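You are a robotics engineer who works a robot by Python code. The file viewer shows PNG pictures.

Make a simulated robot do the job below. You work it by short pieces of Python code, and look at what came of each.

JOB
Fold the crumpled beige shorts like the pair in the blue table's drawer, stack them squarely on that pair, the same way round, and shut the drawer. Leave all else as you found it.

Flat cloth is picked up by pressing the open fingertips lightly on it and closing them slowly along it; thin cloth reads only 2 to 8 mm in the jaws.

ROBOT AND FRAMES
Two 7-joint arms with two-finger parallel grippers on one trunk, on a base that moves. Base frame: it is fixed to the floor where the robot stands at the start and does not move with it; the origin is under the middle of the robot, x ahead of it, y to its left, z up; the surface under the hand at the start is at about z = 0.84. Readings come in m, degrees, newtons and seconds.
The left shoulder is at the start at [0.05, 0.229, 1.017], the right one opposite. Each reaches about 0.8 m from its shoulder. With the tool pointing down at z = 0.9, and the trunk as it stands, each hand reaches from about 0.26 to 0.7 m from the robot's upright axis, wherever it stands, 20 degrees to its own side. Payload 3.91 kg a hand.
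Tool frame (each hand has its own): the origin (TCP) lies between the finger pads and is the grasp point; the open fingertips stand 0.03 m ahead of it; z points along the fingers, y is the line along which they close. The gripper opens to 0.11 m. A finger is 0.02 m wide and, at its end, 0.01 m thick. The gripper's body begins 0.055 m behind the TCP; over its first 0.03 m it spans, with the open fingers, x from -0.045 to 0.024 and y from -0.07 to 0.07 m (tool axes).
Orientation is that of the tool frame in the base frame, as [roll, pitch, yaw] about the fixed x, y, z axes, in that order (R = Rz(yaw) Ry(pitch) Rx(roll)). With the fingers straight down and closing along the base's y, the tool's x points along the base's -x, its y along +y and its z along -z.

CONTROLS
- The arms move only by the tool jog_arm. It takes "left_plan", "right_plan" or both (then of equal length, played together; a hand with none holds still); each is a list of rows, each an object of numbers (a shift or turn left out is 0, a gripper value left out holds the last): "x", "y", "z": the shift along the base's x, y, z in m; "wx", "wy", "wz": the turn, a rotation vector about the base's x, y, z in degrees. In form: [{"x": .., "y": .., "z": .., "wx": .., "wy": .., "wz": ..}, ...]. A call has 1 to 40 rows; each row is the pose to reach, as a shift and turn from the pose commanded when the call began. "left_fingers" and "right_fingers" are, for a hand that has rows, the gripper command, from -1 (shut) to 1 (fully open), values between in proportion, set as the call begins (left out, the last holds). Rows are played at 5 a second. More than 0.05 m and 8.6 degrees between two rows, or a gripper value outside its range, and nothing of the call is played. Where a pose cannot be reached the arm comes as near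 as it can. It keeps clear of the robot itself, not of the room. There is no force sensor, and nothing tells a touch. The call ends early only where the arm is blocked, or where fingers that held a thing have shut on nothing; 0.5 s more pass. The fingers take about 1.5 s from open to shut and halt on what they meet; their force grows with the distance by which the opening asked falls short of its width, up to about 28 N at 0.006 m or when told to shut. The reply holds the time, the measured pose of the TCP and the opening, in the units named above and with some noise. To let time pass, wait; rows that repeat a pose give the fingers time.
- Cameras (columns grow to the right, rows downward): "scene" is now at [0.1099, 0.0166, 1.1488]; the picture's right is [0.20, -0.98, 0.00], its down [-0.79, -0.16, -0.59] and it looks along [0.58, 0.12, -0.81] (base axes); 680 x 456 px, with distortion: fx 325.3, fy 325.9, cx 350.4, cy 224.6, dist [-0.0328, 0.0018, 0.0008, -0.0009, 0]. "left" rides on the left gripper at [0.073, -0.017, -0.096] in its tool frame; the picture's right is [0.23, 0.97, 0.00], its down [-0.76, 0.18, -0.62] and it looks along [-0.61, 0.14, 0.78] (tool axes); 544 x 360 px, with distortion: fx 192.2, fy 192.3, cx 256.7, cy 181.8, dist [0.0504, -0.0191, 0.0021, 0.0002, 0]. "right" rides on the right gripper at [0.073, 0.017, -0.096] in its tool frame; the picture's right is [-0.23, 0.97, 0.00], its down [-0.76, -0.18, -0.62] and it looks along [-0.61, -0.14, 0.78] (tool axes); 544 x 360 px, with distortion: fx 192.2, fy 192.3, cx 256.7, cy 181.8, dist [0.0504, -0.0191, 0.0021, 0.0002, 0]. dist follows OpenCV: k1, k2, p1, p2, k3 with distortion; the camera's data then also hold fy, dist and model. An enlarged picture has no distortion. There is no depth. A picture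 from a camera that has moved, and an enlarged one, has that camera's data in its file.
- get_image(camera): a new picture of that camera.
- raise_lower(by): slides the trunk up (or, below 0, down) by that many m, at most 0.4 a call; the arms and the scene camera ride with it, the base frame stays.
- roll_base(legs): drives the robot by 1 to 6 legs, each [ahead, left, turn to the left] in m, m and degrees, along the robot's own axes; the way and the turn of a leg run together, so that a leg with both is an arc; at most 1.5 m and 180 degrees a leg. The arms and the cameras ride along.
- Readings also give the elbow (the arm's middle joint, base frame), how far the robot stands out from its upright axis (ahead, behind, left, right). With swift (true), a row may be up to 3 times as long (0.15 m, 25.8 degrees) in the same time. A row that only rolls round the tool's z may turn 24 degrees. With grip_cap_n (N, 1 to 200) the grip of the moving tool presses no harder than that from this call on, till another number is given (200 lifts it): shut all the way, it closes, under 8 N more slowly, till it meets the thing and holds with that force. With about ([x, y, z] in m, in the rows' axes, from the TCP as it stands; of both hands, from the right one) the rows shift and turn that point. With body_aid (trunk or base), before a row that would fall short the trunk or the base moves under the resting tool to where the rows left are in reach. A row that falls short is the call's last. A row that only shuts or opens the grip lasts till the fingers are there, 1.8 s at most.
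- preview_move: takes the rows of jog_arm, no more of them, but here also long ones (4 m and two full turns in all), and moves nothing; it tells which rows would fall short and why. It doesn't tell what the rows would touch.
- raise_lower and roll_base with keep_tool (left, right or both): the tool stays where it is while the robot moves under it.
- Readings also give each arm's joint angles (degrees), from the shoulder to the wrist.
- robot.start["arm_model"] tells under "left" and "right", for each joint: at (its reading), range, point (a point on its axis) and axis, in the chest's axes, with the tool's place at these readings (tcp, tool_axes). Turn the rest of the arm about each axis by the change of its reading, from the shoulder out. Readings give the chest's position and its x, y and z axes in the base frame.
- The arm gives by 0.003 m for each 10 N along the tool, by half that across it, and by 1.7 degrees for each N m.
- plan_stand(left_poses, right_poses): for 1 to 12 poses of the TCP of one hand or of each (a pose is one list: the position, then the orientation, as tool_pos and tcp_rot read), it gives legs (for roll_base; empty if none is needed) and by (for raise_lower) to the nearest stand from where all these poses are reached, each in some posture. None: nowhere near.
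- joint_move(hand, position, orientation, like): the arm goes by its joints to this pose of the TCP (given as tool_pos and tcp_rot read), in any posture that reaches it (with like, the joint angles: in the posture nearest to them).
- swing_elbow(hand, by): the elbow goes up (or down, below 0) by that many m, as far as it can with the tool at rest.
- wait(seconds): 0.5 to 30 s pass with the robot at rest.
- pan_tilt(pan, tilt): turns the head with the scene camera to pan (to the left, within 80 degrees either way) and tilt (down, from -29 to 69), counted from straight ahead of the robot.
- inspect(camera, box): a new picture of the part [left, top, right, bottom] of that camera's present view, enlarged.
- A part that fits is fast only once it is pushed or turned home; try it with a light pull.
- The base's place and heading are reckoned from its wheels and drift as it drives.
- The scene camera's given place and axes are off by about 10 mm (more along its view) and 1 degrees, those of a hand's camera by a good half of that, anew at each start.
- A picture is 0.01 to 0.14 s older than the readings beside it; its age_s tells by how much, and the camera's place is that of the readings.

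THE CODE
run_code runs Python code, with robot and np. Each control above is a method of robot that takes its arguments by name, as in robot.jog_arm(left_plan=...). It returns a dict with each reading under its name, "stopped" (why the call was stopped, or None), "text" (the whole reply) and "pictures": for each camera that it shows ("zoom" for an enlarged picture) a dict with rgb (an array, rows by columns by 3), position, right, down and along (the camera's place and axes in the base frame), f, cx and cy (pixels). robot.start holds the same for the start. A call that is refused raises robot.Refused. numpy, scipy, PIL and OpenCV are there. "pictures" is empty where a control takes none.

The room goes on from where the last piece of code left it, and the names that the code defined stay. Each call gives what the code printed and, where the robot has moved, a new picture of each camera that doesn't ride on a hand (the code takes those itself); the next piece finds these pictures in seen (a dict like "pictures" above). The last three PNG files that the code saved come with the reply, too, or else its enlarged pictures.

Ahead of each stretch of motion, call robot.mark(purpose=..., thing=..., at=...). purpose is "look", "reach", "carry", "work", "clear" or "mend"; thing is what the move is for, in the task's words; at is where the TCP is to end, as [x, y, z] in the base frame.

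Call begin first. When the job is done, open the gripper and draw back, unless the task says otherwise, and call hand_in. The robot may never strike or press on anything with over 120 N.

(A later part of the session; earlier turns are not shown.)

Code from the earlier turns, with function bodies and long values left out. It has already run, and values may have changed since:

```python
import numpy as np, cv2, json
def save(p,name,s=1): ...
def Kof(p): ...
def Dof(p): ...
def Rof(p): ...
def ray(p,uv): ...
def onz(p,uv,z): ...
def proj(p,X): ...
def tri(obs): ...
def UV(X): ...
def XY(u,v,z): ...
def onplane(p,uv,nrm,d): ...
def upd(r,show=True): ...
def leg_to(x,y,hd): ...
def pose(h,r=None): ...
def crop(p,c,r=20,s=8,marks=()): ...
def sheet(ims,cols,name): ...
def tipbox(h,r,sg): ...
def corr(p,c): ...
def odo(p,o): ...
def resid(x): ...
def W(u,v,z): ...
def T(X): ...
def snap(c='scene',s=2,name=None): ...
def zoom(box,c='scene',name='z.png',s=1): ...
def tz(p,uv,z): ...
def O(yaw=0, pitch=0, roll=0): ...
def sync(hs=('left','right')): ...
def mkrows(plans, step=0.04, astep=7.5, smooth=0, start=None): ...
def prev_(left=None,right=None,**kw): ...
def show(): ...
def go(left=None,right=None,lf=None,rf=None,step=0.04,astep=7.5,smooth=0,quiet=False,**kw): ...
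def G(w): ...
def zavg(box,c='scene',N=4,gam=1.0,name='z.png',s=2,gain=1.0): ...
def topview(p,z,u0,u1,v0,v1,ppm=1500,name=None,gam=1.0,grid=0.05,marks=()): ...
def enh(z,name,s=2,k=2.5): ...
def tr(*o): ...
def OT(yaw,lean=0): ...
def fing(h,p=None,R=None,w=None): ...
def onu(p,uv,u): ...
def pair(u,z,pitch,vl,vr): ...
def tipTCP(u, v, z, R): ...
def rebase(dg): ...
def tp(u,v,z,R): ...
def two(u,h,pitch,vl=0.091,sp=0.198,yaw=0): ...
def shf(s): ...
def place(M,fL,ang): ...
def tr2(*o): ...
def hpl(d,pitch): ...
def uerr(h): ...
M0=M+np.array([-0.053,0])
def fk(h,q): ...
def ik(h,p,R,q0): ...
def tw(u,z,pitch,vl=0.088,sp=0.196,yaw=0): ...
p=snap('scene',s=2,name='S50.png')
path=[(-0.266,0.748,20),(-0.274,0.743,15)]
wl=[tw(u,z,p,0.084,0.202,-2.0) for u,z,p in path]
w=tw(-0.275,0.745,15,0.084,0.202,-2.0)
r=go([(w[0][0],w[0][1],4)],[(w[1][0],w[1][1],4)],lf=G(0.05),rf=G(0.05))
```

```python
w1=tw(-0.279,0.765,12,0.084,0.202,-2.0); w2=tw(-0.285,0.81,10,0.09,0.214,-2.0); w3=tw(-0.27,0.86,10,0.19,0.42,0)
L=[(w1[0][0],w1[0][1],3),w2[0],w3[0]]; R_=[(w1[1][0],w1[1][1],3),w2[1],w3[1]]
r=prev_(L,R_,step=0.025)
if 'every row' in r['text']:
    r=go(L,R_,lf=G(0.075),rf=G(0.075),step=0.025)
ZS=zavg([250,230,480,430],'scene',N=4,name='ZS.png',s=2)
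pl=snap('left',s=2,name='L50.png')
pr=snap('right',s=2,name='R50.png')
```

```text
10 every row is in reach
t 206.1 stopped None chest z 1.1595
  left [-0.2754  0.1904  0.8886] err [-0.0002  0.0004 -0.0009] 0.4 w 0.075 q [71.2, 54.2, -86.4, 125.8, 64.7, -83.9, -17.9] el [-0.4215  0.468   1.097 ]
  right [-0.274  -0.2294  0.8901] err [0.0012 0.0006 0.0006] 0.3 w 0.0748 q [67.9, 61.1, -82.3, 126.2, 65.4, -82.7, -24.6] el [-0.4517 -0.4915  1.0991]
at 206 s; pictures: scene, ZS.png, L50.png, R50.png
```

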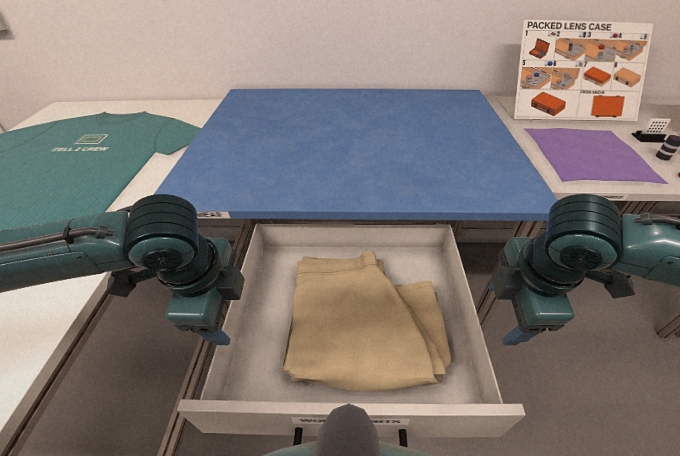

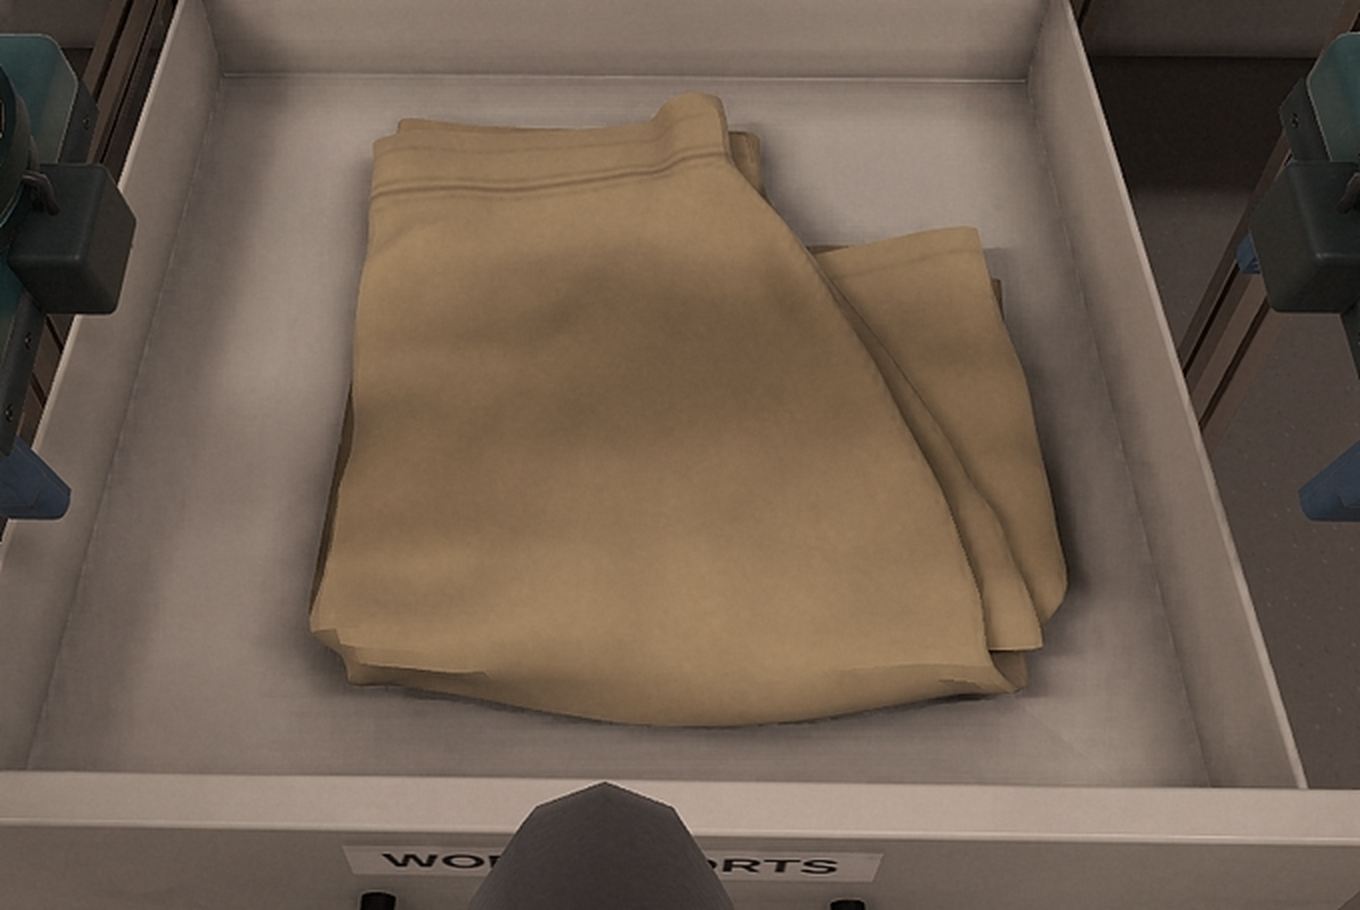

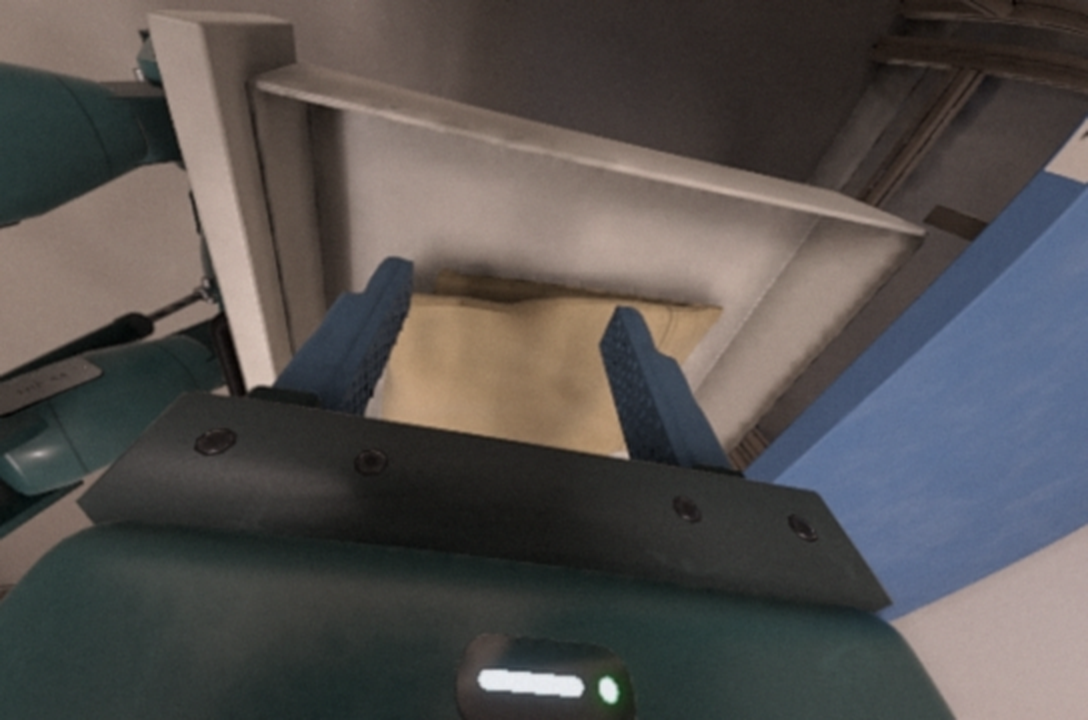

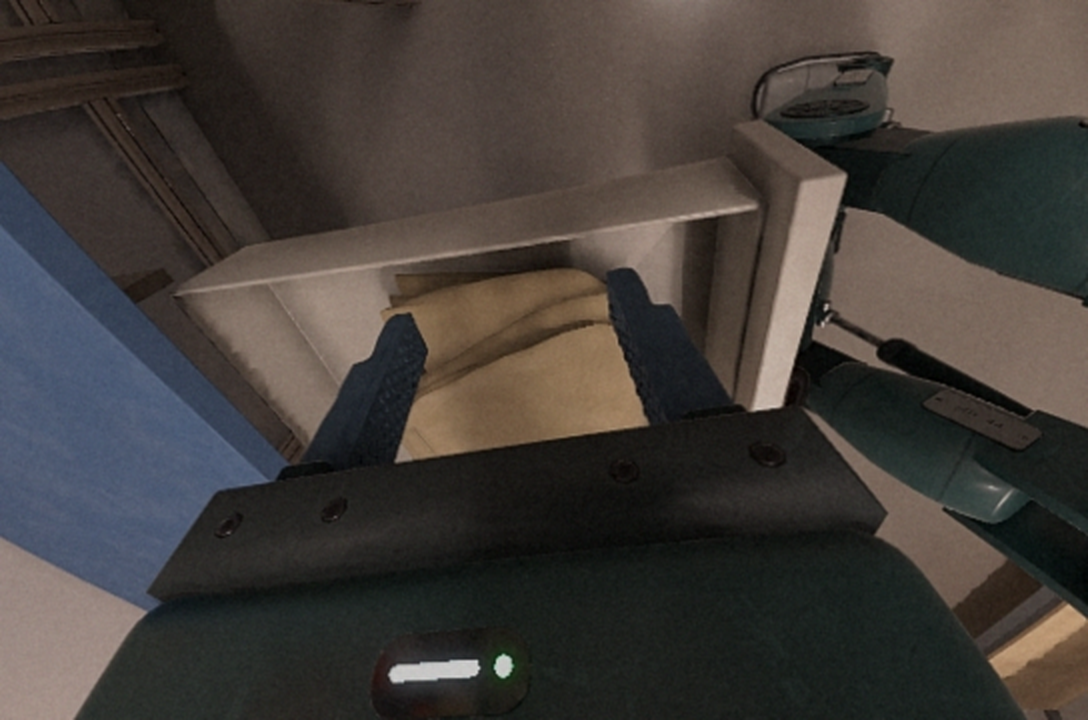

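```python
Z60=ZS; L60=pl; R60=pr
_=topview(ZS,0.725,-0.37,0.03,-0.25,0.22,ppm=2200,name='tv.png',marks=[M0])
ZL2=zavg([170,100,390,240],'left',N=5,name='ZL.png',s=2)
ZR2=zavg([160,100,380,245],'right',N=5,name='ZR.png',s=2,gam=0.8)
for n,uv,z in [('waistL',(374,143),0.72),('foldL',(311,622),0.725),('foldL2',(350,683),0.722),('foldM',(690,727),0.715),('foldR',(1020,690),0.722),('R2',(1042,648),0.735),('R3',(1067,590),0.73),('hem',(976,228),0.735),('model waistL',(400,120),0.712),('model waistR',(757,134),0.712),('model hem',(1001,281),0.70)]:
    print(n,tz(ZS,(uv[0]/2,uv[1]/2),z))
```

```text
waistL [-0.0506  0.129   0.72  ]
foldL [-0.2979  0.1215  0.725 ]
foldL2 [-0.3197  0.1034  0.722 ]
foldM [-0.3319 -0.0269  0.715 ]
foldR [-0.3198 -0.153   0.722 ]
R2 [-0.3092 -0.161   0.735 ]
R3 [-0.2847 -0.1768  0.73  ]
hem [-0.1132 -0.1691  0.735 ]
model waistL [-0.0281  0.1189  0.712 ]
model waistR [-0.0363 -0.0707  0.712 ]
model hem [-0.1192 -0.1863  0.7   ]
at 206 s; pictures: tv.png, ZL.png, ZR.png
```

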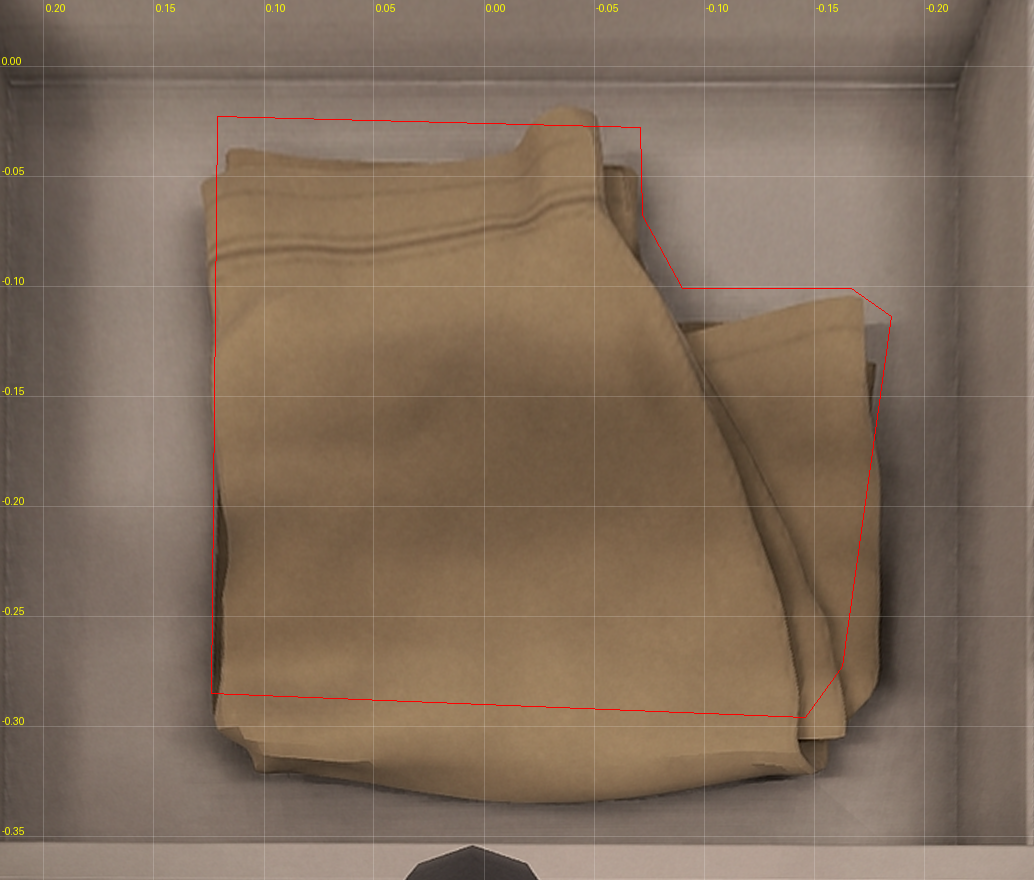

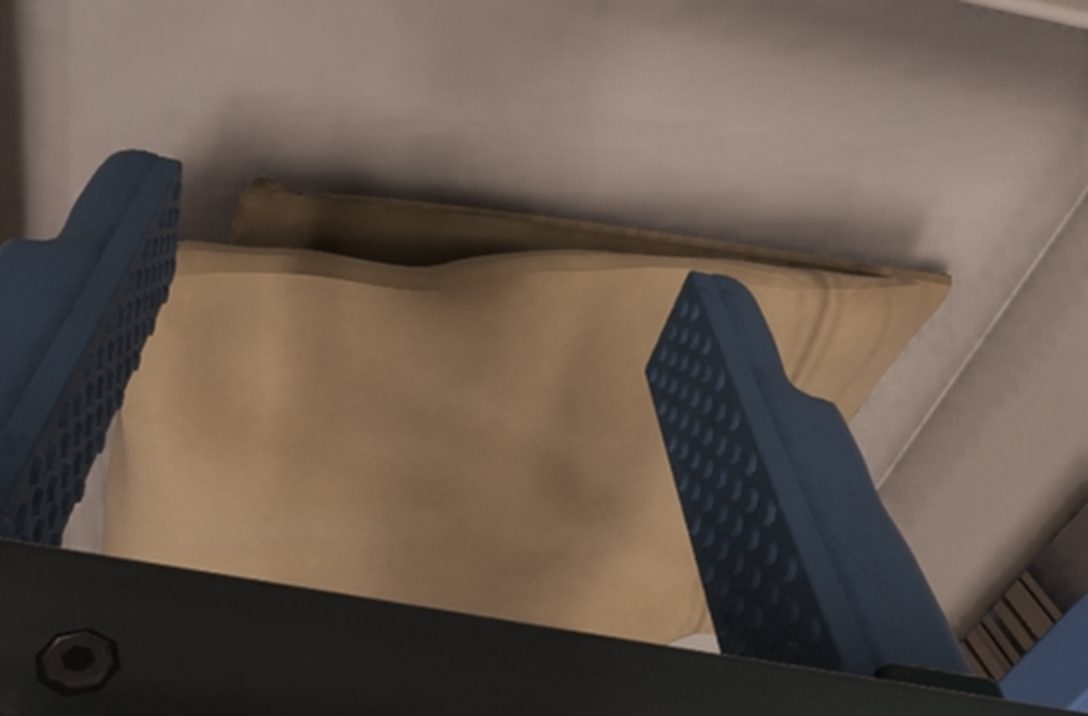

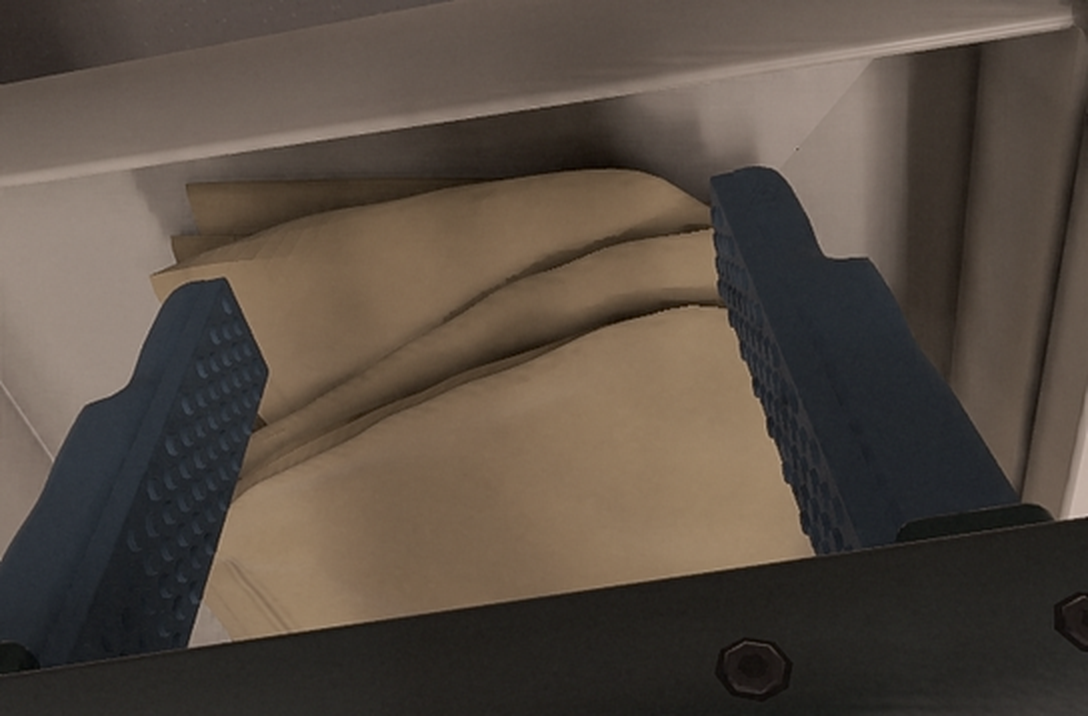

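```python
def poly(p,pts): return np.array([tz(p,(x/2,y/2),z)[:2] for x,y,z in pts])
mine=poly(Z60,[(374,143,.72),(480,134,.72),(630,130,.722),(665,100,.738),(718,96,.74),(733,163,.735),(820,252,.725),(976,228,.732),(1000,320,.725),(1030,390,.735),(1067,590,.735),(1042,648,.735),(1020,690,.725),(850,712,.718),(690,727,.715),(520,710,.718),(350,683,.722),(311,622,.728),(340,490,.728),(358,300,.724)])
mod=poly(p,[(607,514,.712),(765,519,.712),(770,548,.712),(786,571,.708),(855,572,.706),(860,583,.703),(874,584,.70),(880,715,.705),(868,751,.708),(567,736,.708)])
print(np.round(mod,3))
def ras(P,sh=(0,0)):
    m=np.zeros((500,500),np.uint8); cv2.fillPoly(m,[np.round(np.c_[(0.25-P[:,1]-sh[1])*1000,(0.05-P[:,0]-sh[0])*1000]).astype(np.int32)],1); return m>0
A,B=ras(mine),ras(mod)
ca=np.array(np.nonzero(A)).mean(1); cb=np.array(np.nonzero(B)).mean(1)
print('areas',A.sum(),B.sum(),'IoU',(A&B).sum()/(A|B).sum(),'share on model',(A&B).sum()/A.sum(),'centre off mm',ca-cb)
for s in (0.01,0.015,0.02):
    A2=ras(mine,(s,0)); print(s,(A2&B).sum()/(A2|B).sum(),(A2&B).sum()/A2.sum())
_=topview(Z60,0.72,-0.37,0.03,-0.25,0.22,ppm=2200,name='tv.png',marks=[np.vstack([mod,mod[:1]])])
z1=zavg([280,350,370,410],'scene',N=6,name='za.png',s=2,gam=0.8)
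z2=zavg([370,340,470,410],'scene',N=6,name='zb.png',s=2,gam=0.8)
```

```text
[[-0.029  0.118]
 [-0.035 -0.07 ]
 [-0.078 -0.073]
 [-0.107 -0.089]
 [-0.106 -0.166]
 [-0.119 -0.17 ]
 [-0.118 -0.186]
 [-0.268 -0.165]
 [-0.302 -0.147]
 [-0.291  0.125]]
areas 75942 71041 IoU 0.8196595481275147 share on model 0.8718232335203181 centre off mm [20.5208  0.7045]
0.01 0.8781609782900369 0.9049537805167102
0.015 0.892208862226113 0.9126043559558611
0.02 0.8970443985544657 0.9152116088593927
at 206 s; pictures: tv.png, za.png, zb.png
```

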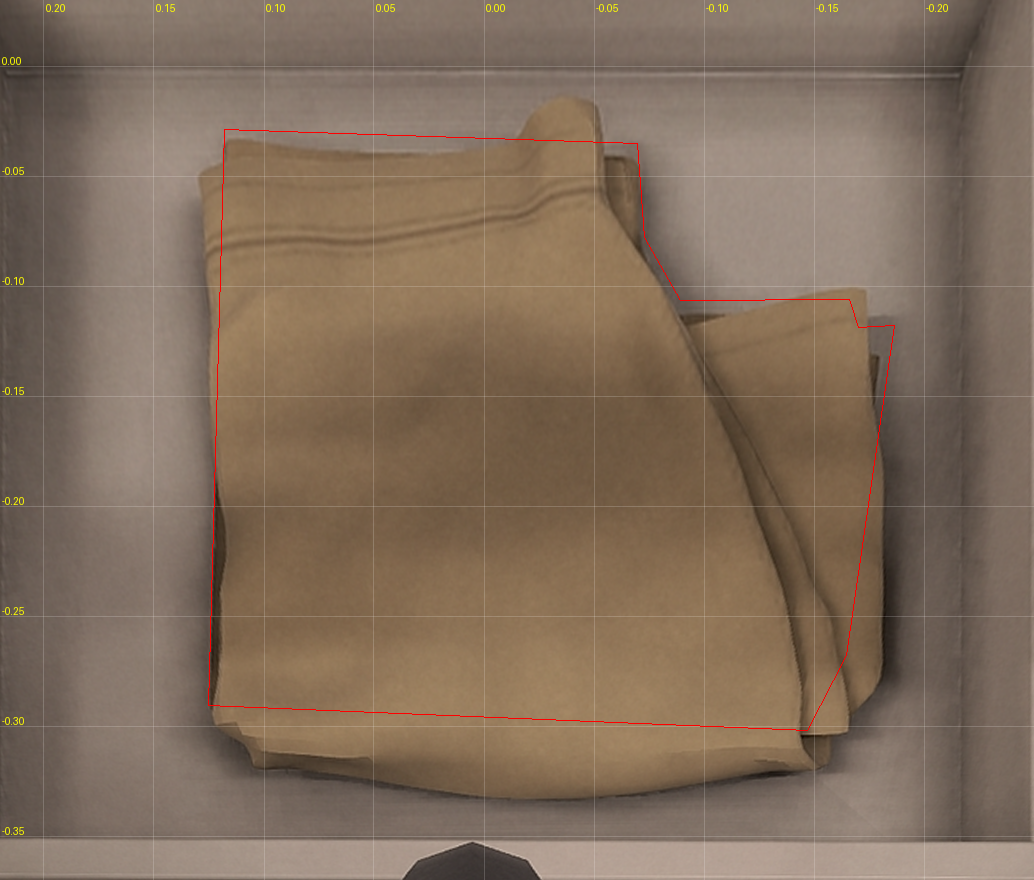

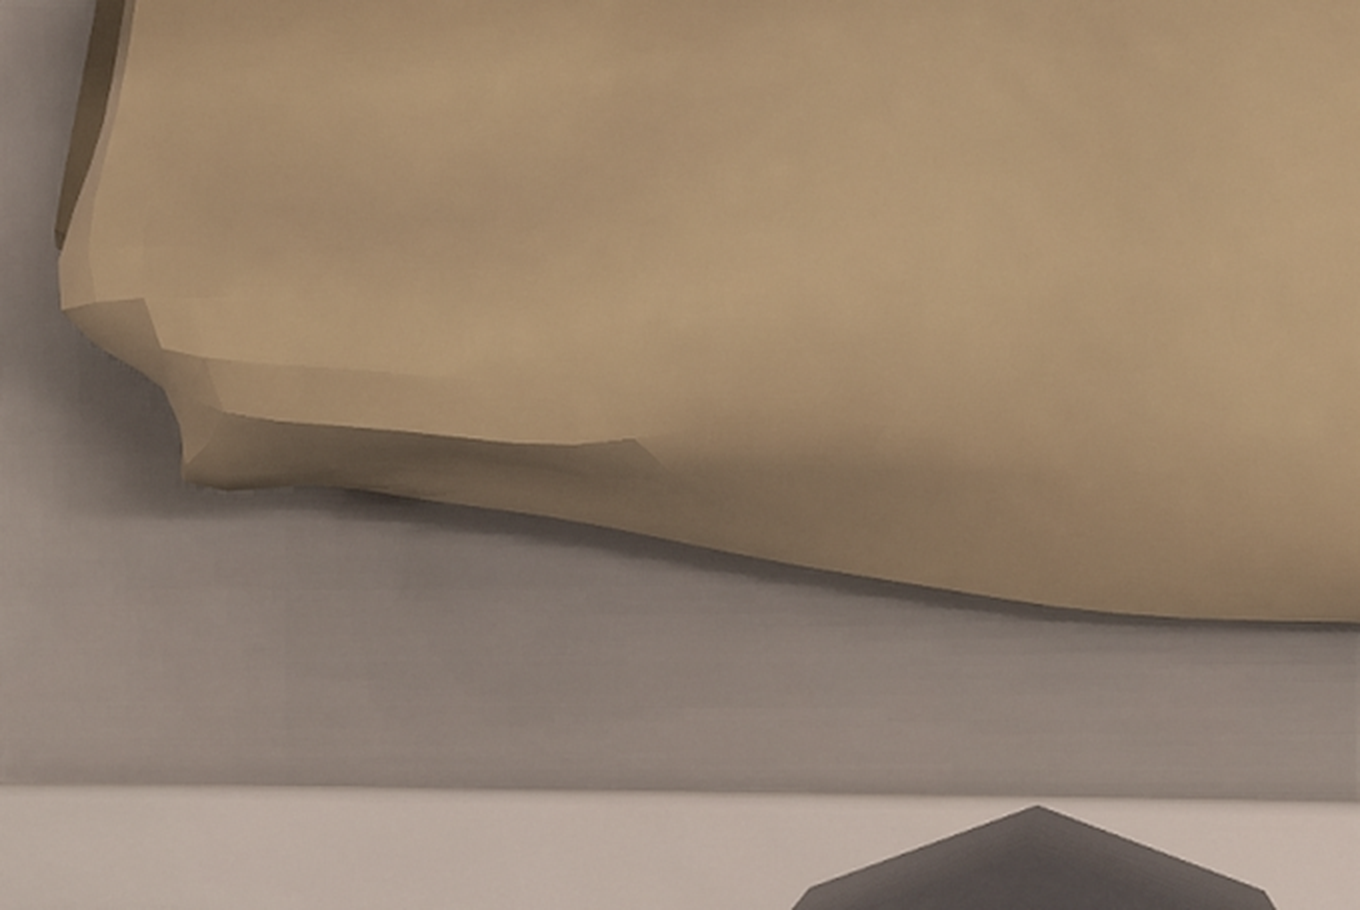

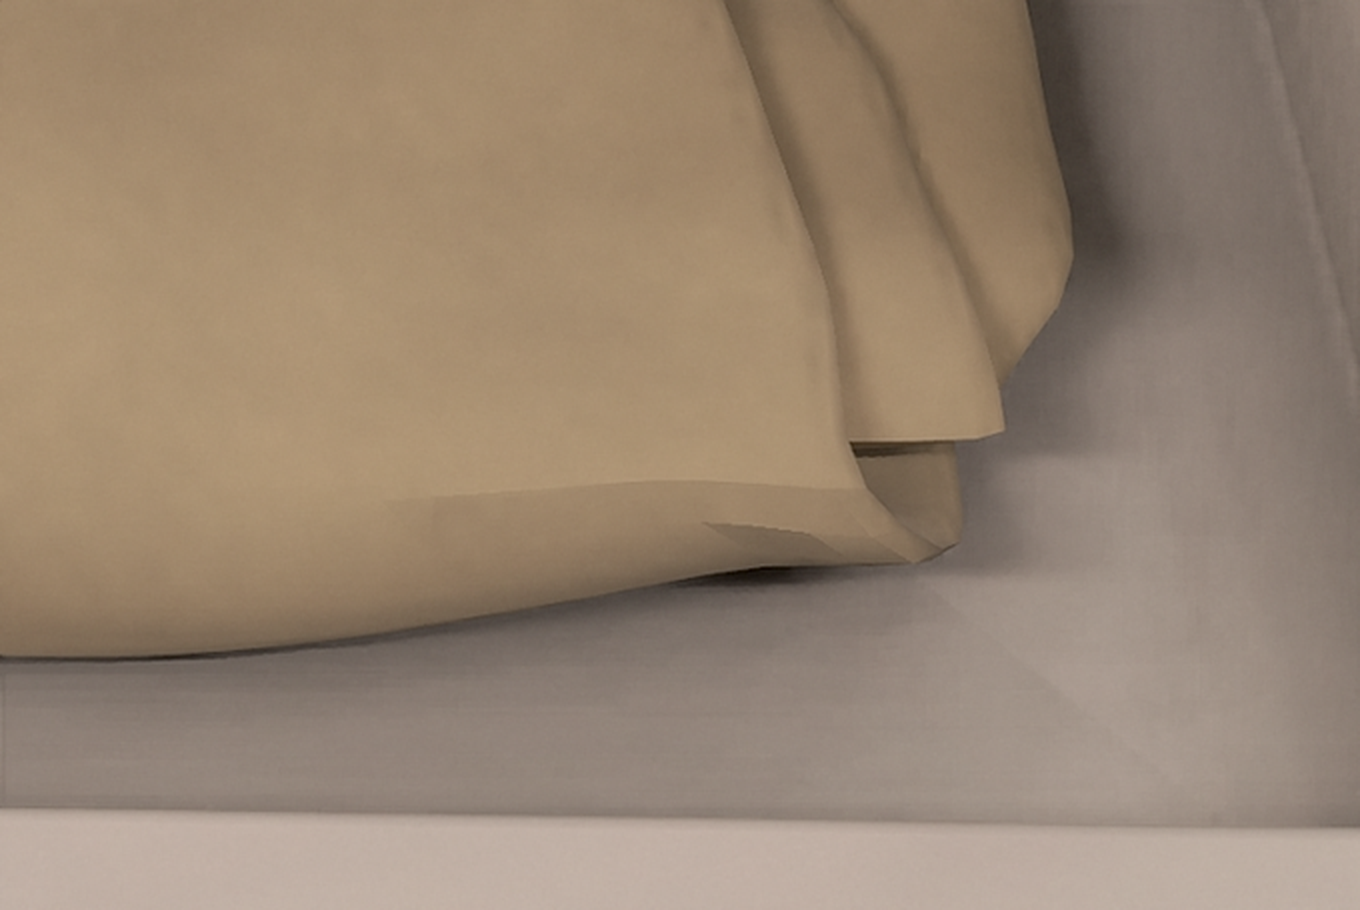

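```python
am=robot.start['arm_model']
for h in ('left','right'):
    try: print(h,[j['range'] for j in am[h]['joints']])
    except Exception as e: print(h,am[h].keys())
for h in ('right','left'):
    for yw in (0,):
        vv=-0.025
        pts=[tp(-0.32,vv+(0.08 if h=='left' else -0.08),0.85,O(yw+(-20 if h=='left' else 20),-5)),tp(-0.335,vv,0.80,O(yw,-10)),tp(-0.35,vv,0.708,O(yw,-10)),tp(-0.32,vv,0.714,O(yw,-10)),tp(-0.31,vv,0.73,O(yw,-10))]
        print(h,yw)
        r=prev_(**{h:pts})
```

```text
left dict_keys(['at', 'range', 'point', 'axis', 'slides', 'tcp', 'tool_axes'])
right dict_keys(['at', 'range', 'point', 'axis', 'slides', 'tcp', 'tool_axes'])
right 0
18 every row is in reach
left 0
18 every row is in reach
at 206 s; pictures: scene
```

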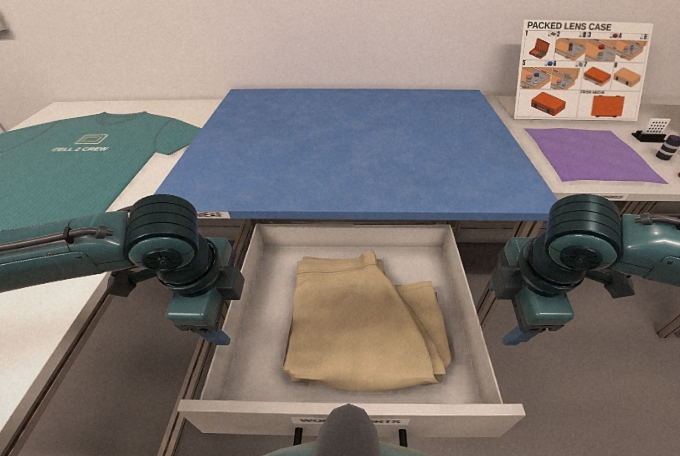

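```python
vv=-0.026; Rn=O(-2,-10)
robot.mark(purpose='reach',thing='beige shorts (fold edge)',at=list(map(float,tp(-0.35,vv,0.708,Rn)[0])))
r=go(right=[tp(-0.32,-0.10,0.85,O(22,-5)),tp(-0.338,vv,0.80,Rn),tp(-0.345,vv,0.755,Rn)],rf=G(0.095),smooth=1)
pr=snap('right',s=2,name='R50.png')
pl=snap('left',s=2,name='L50.png')
ZS=zavg([250,280,480,456],'scene',N=3,name='ZS.png',s=2)
```

```text
t 209.8 stopped None chest z 1.1584
  left [-0.2754  0.1901  0.8886] err [-0.0001  0.0001 -0.0009] 0.3 w 0.075 q [71.4, 54.2, -86.3, 125.8, 64.8, -84.1, -17.8] el [-0.4202  0.4673  1.096 ]
  right [-0.3396 -0.026   0.7839] err [ 0.0002  0.     -0.0006] 0.4 w 0.0948 q [53.3, 20.4, -84.5, 103.3, 64.7, -91.9, 83.0] el [-0.3684 -0.3189  0.982 ]
at 210 s; pictures: scene, R50.png, L50.png, ZS.png
```

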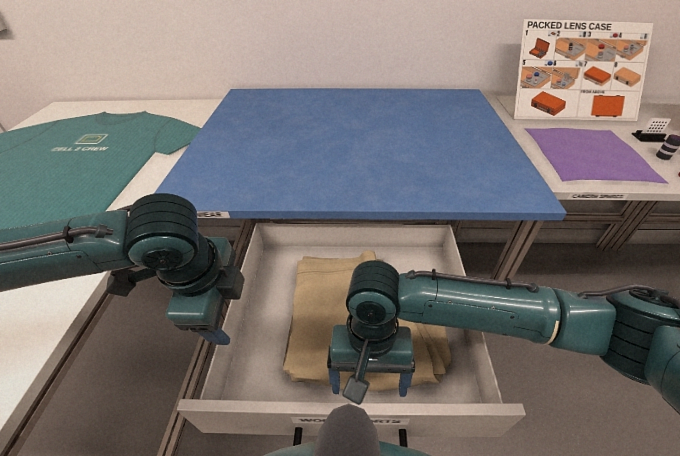

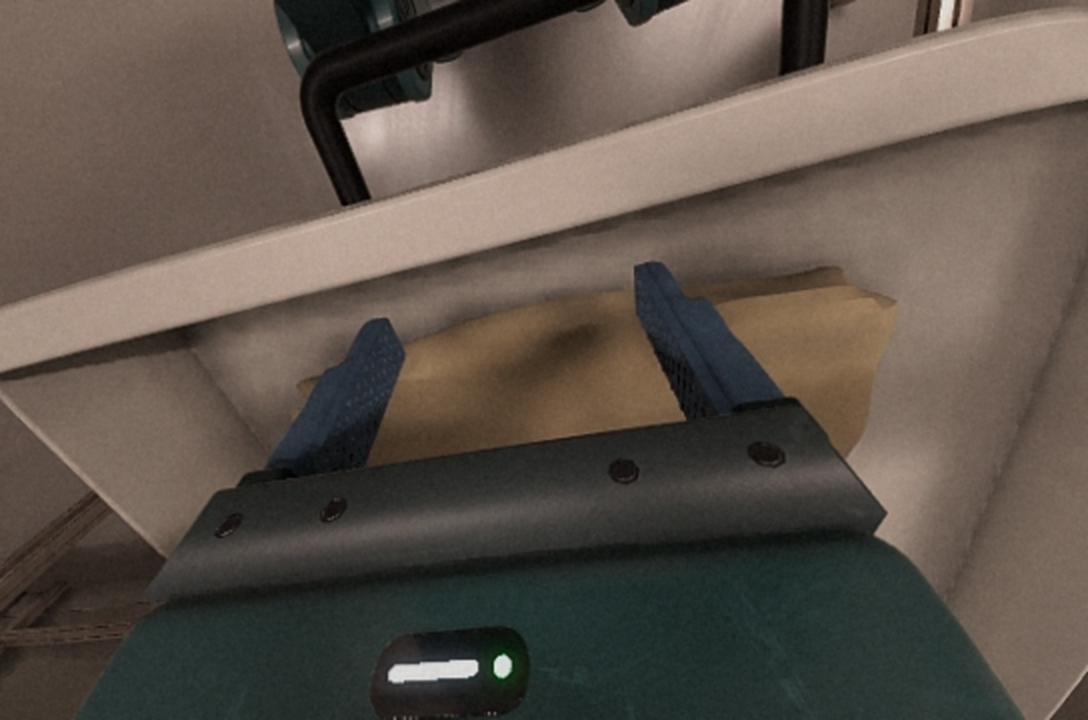

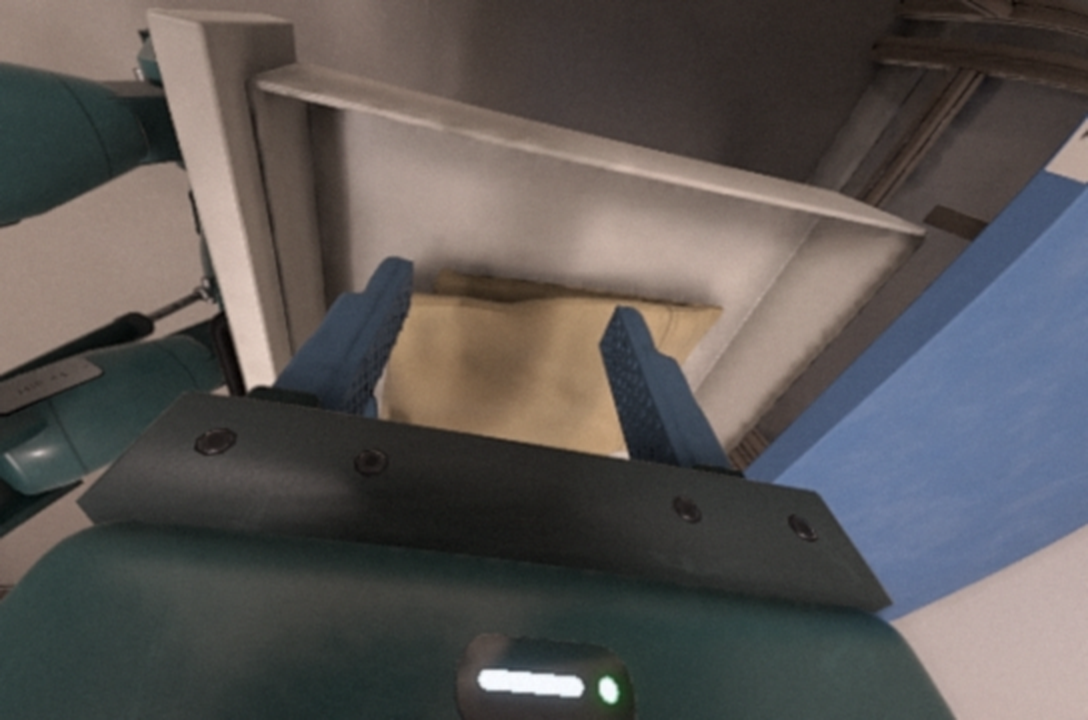

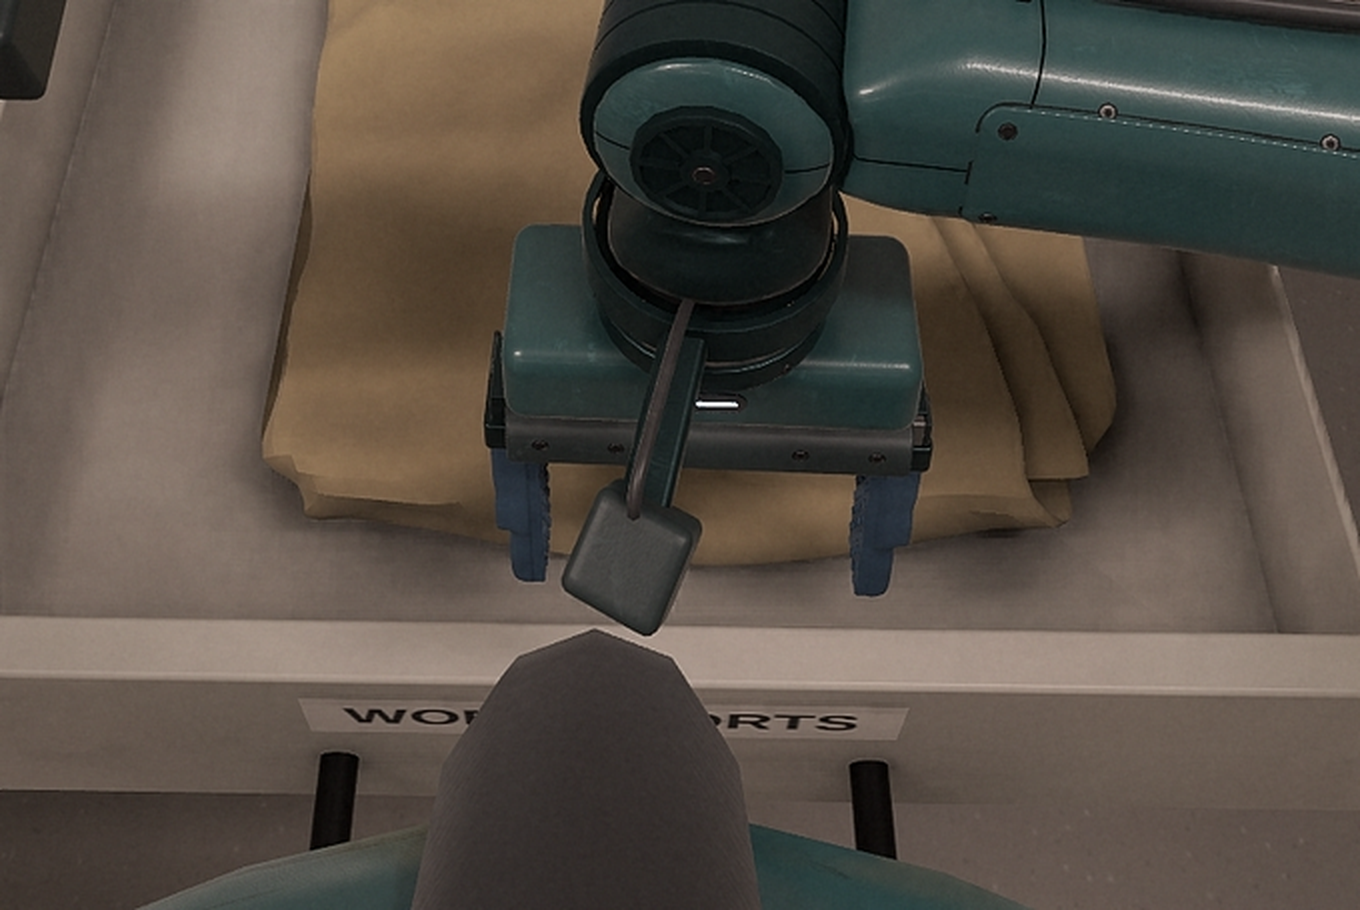

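```python
tr2((Z60,(312,627)),(pr,(895,300)))
tr2((Z60,(350,683)),(pr,(836,268)))
tr2((Z60,(1020,690)),(pr,(300,383)))
print('floor corner',tz(pr,(190/2,345/2),0.697),'junction',tz(pr,(600/2,232/2),0.697))
print('wall top inner',tz(pr,(600/2,205/2),0.805),'outer',tz(pr,(600/2,135/2),0.805))
for z in (0.705,0.715,0.725): print(z,tz(pr,(560/2,299/2),z),tz(Z60,(690/2,727/2),z))
print('cam',T(pr['position']))
```

```text
[-0.3053  0.1191  0.7352] [-0.6  2.  -0.3  1.8]
[-0.3205  0.1034  0.7237] [-0.1  0.6 -0.   0.5]
[-0.3225 -0.1511  0.7291] [0.2 0.4 0.1 0.2]
floor corner [-0.347 -0.229  0.697] junction [-0.3539  0.014   0.697 ]
wall top inner [-0.3818  0.0027  0.805 ] outer [-0.3946  0.0045  0.805 ]
0.705 [-0.3278 -0.0113  0.705 ] [-0.3285 -0.0274  0.705 ]
0.715 [-0.3313 -0.0111  0.715 ] [-0.3319 -0.0269  0.715 ]
0.725 [-0.3348 -0.011   0.725 ] [-0.3353 -0.0265  0.725 ]
cam [-0.395  -0.0082  0.8959]
at 210 s; pictures: none, as the robot has not moved
```

```python
robot.mark(purpose='work',thing='beige shorts (square them on the pair)',at=list(map(float,tp(-0.316,vv,0.716,Rn)[0])))
r=go(right=[tp(-0.349,vv,0.728,Rn),tp(-0.347,vv,0.709,Rn),tp(-0.335,vv,0.709,Rn),tp(-0.316,vv,0.715,Rn)],step=0.009)
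pr=snap('right',s=2,name='R50.png')
pl=snap('left',s=2,name='L50.png')
ZS=zavg([250,230,480,430],'scene',N=3,name='ZS.png',s=2)
```

```text
t 212.6 stopped None chest z 1.1593
  left [-0.2754  0.1902  0.8885] err [-0.0002  0.0002 -0.001 ] 0.3 w 0.075 q [71.2, 54.2, -86.4, 125.8, 64.7, -84.0, -17.8] el [-0.4211  0.467   1.0969]
  right [-0.3101 -0.0254  0.7449] err [0.0007 0.0006 0.0004] 0.5 w 0.0948 q [52.2, 18.1, -85.9, 92.4, 63.5, -86.6, 75.7] el [-0.3692 -0.3074  0.9759]
at 213 s; pictures: scene, R50.png, L50.png, ZS.png
```

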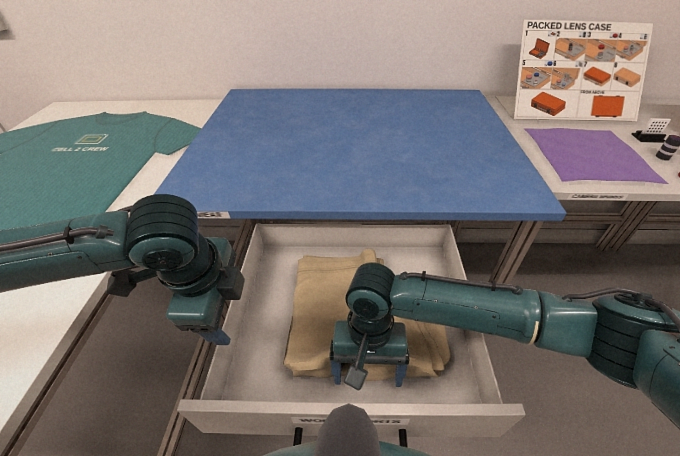

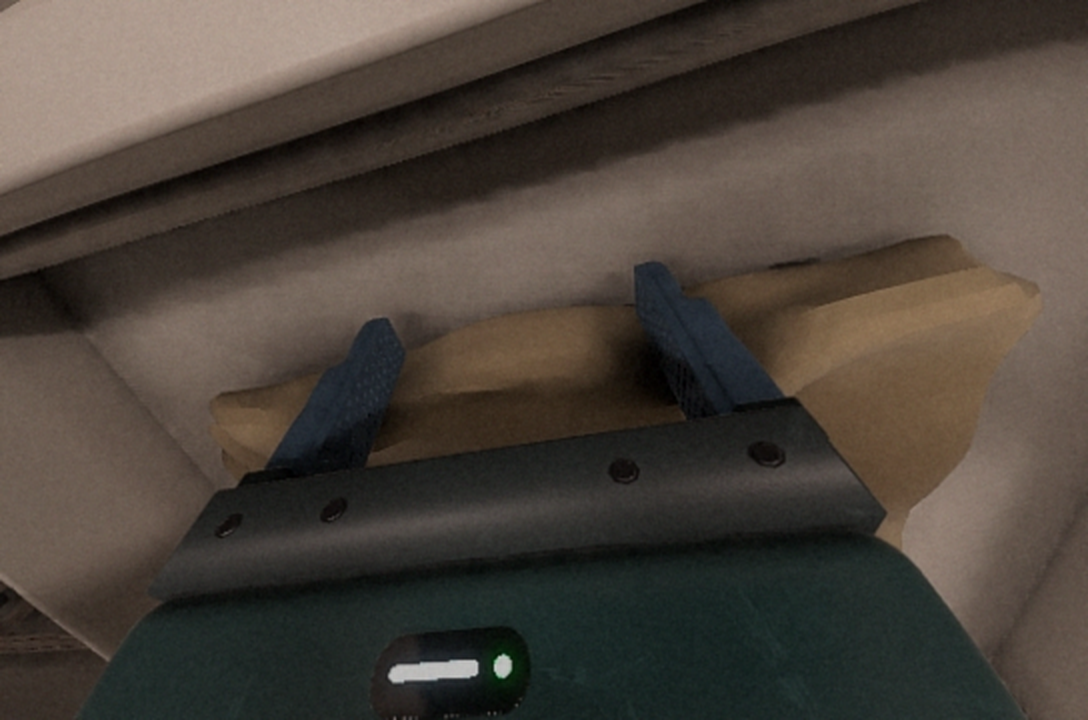

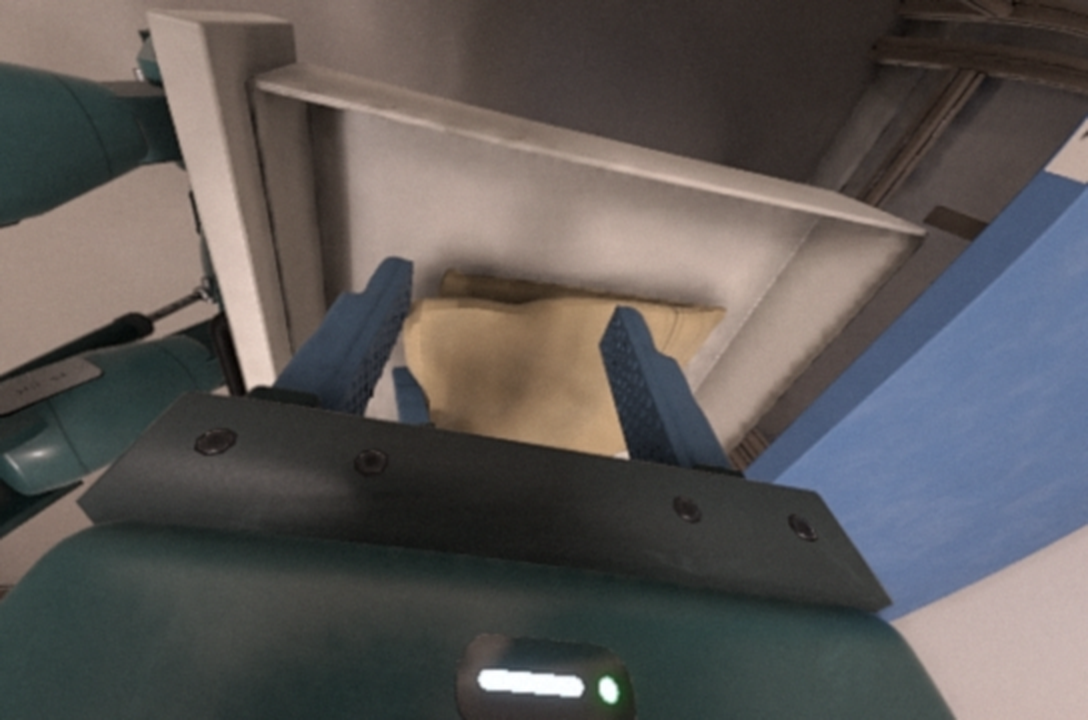

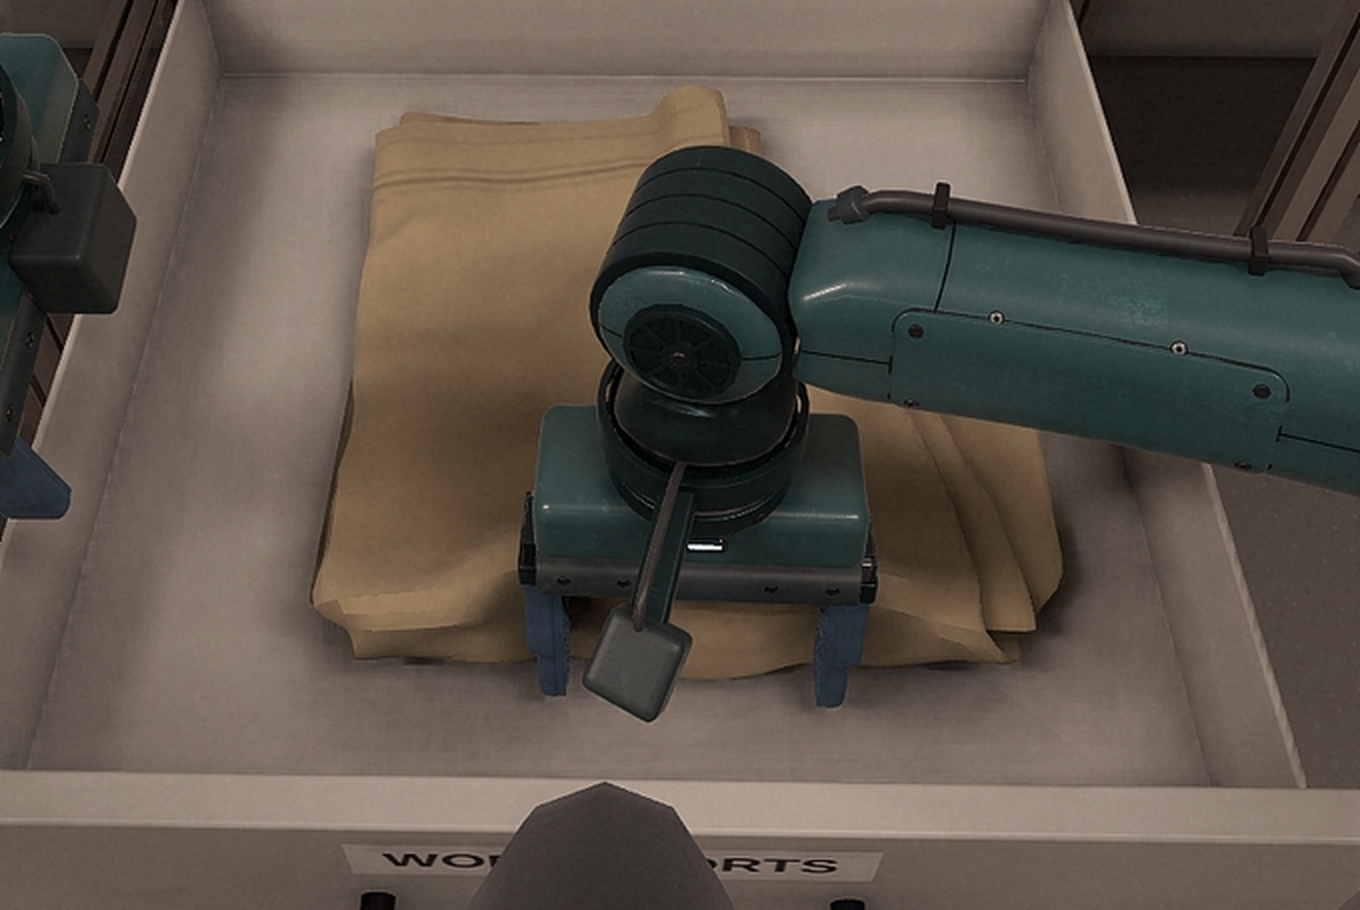

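```python
Z61=ZS
Rs=O(-90,18)
robot.mark(purpose='reach',thing='beige shorts (waistband)',at=list(map(float,tipTCP(-0.09,0.07,0.717,Rs))))
L=[tp(-0.15,0.11,0.82,Rs),(tipTCP(-0.092,0.07,0.745,Rs),Rs)]
r=prev_(left=L)
if 'every row' in r['text']:
    r=go(left=L,lf=G(0.012),smooth=1,step=0.03)
pl=snap('left',s=2,name='L50.png')
ZL2=zavg([190,40,400,220],'left',N=4,name='ZL.png',s=2)
ZS=zavg([250,230,480,430],'scene',N=3,name='ZS.png',s=2)
```

```text
7 every row is in reach
t 215.5 stopped None chest z 1.1586
  left [-0.102   0.0705  0.7735] err [-0.0007  0.0005 -0.    ] 0.3 w 0.0119 q [65.4, 17.6, -89.8, 72.1, 53.1, -66.9, -28.1] el [-0.3346  0.3031  1.0331]
  right [-0.3104 -0.0254  0.7449] err [0.0004 0.0006 0.0004] 0.5 w 0.0948 q [52.3, 18.2, -85.8, 92.5, 63.4, -86.7, 75.8] el [-0.3692 -0.3074  0.9759]
at 216 s; pictures: scene, L50.png, ZL.png, ZS.png
```

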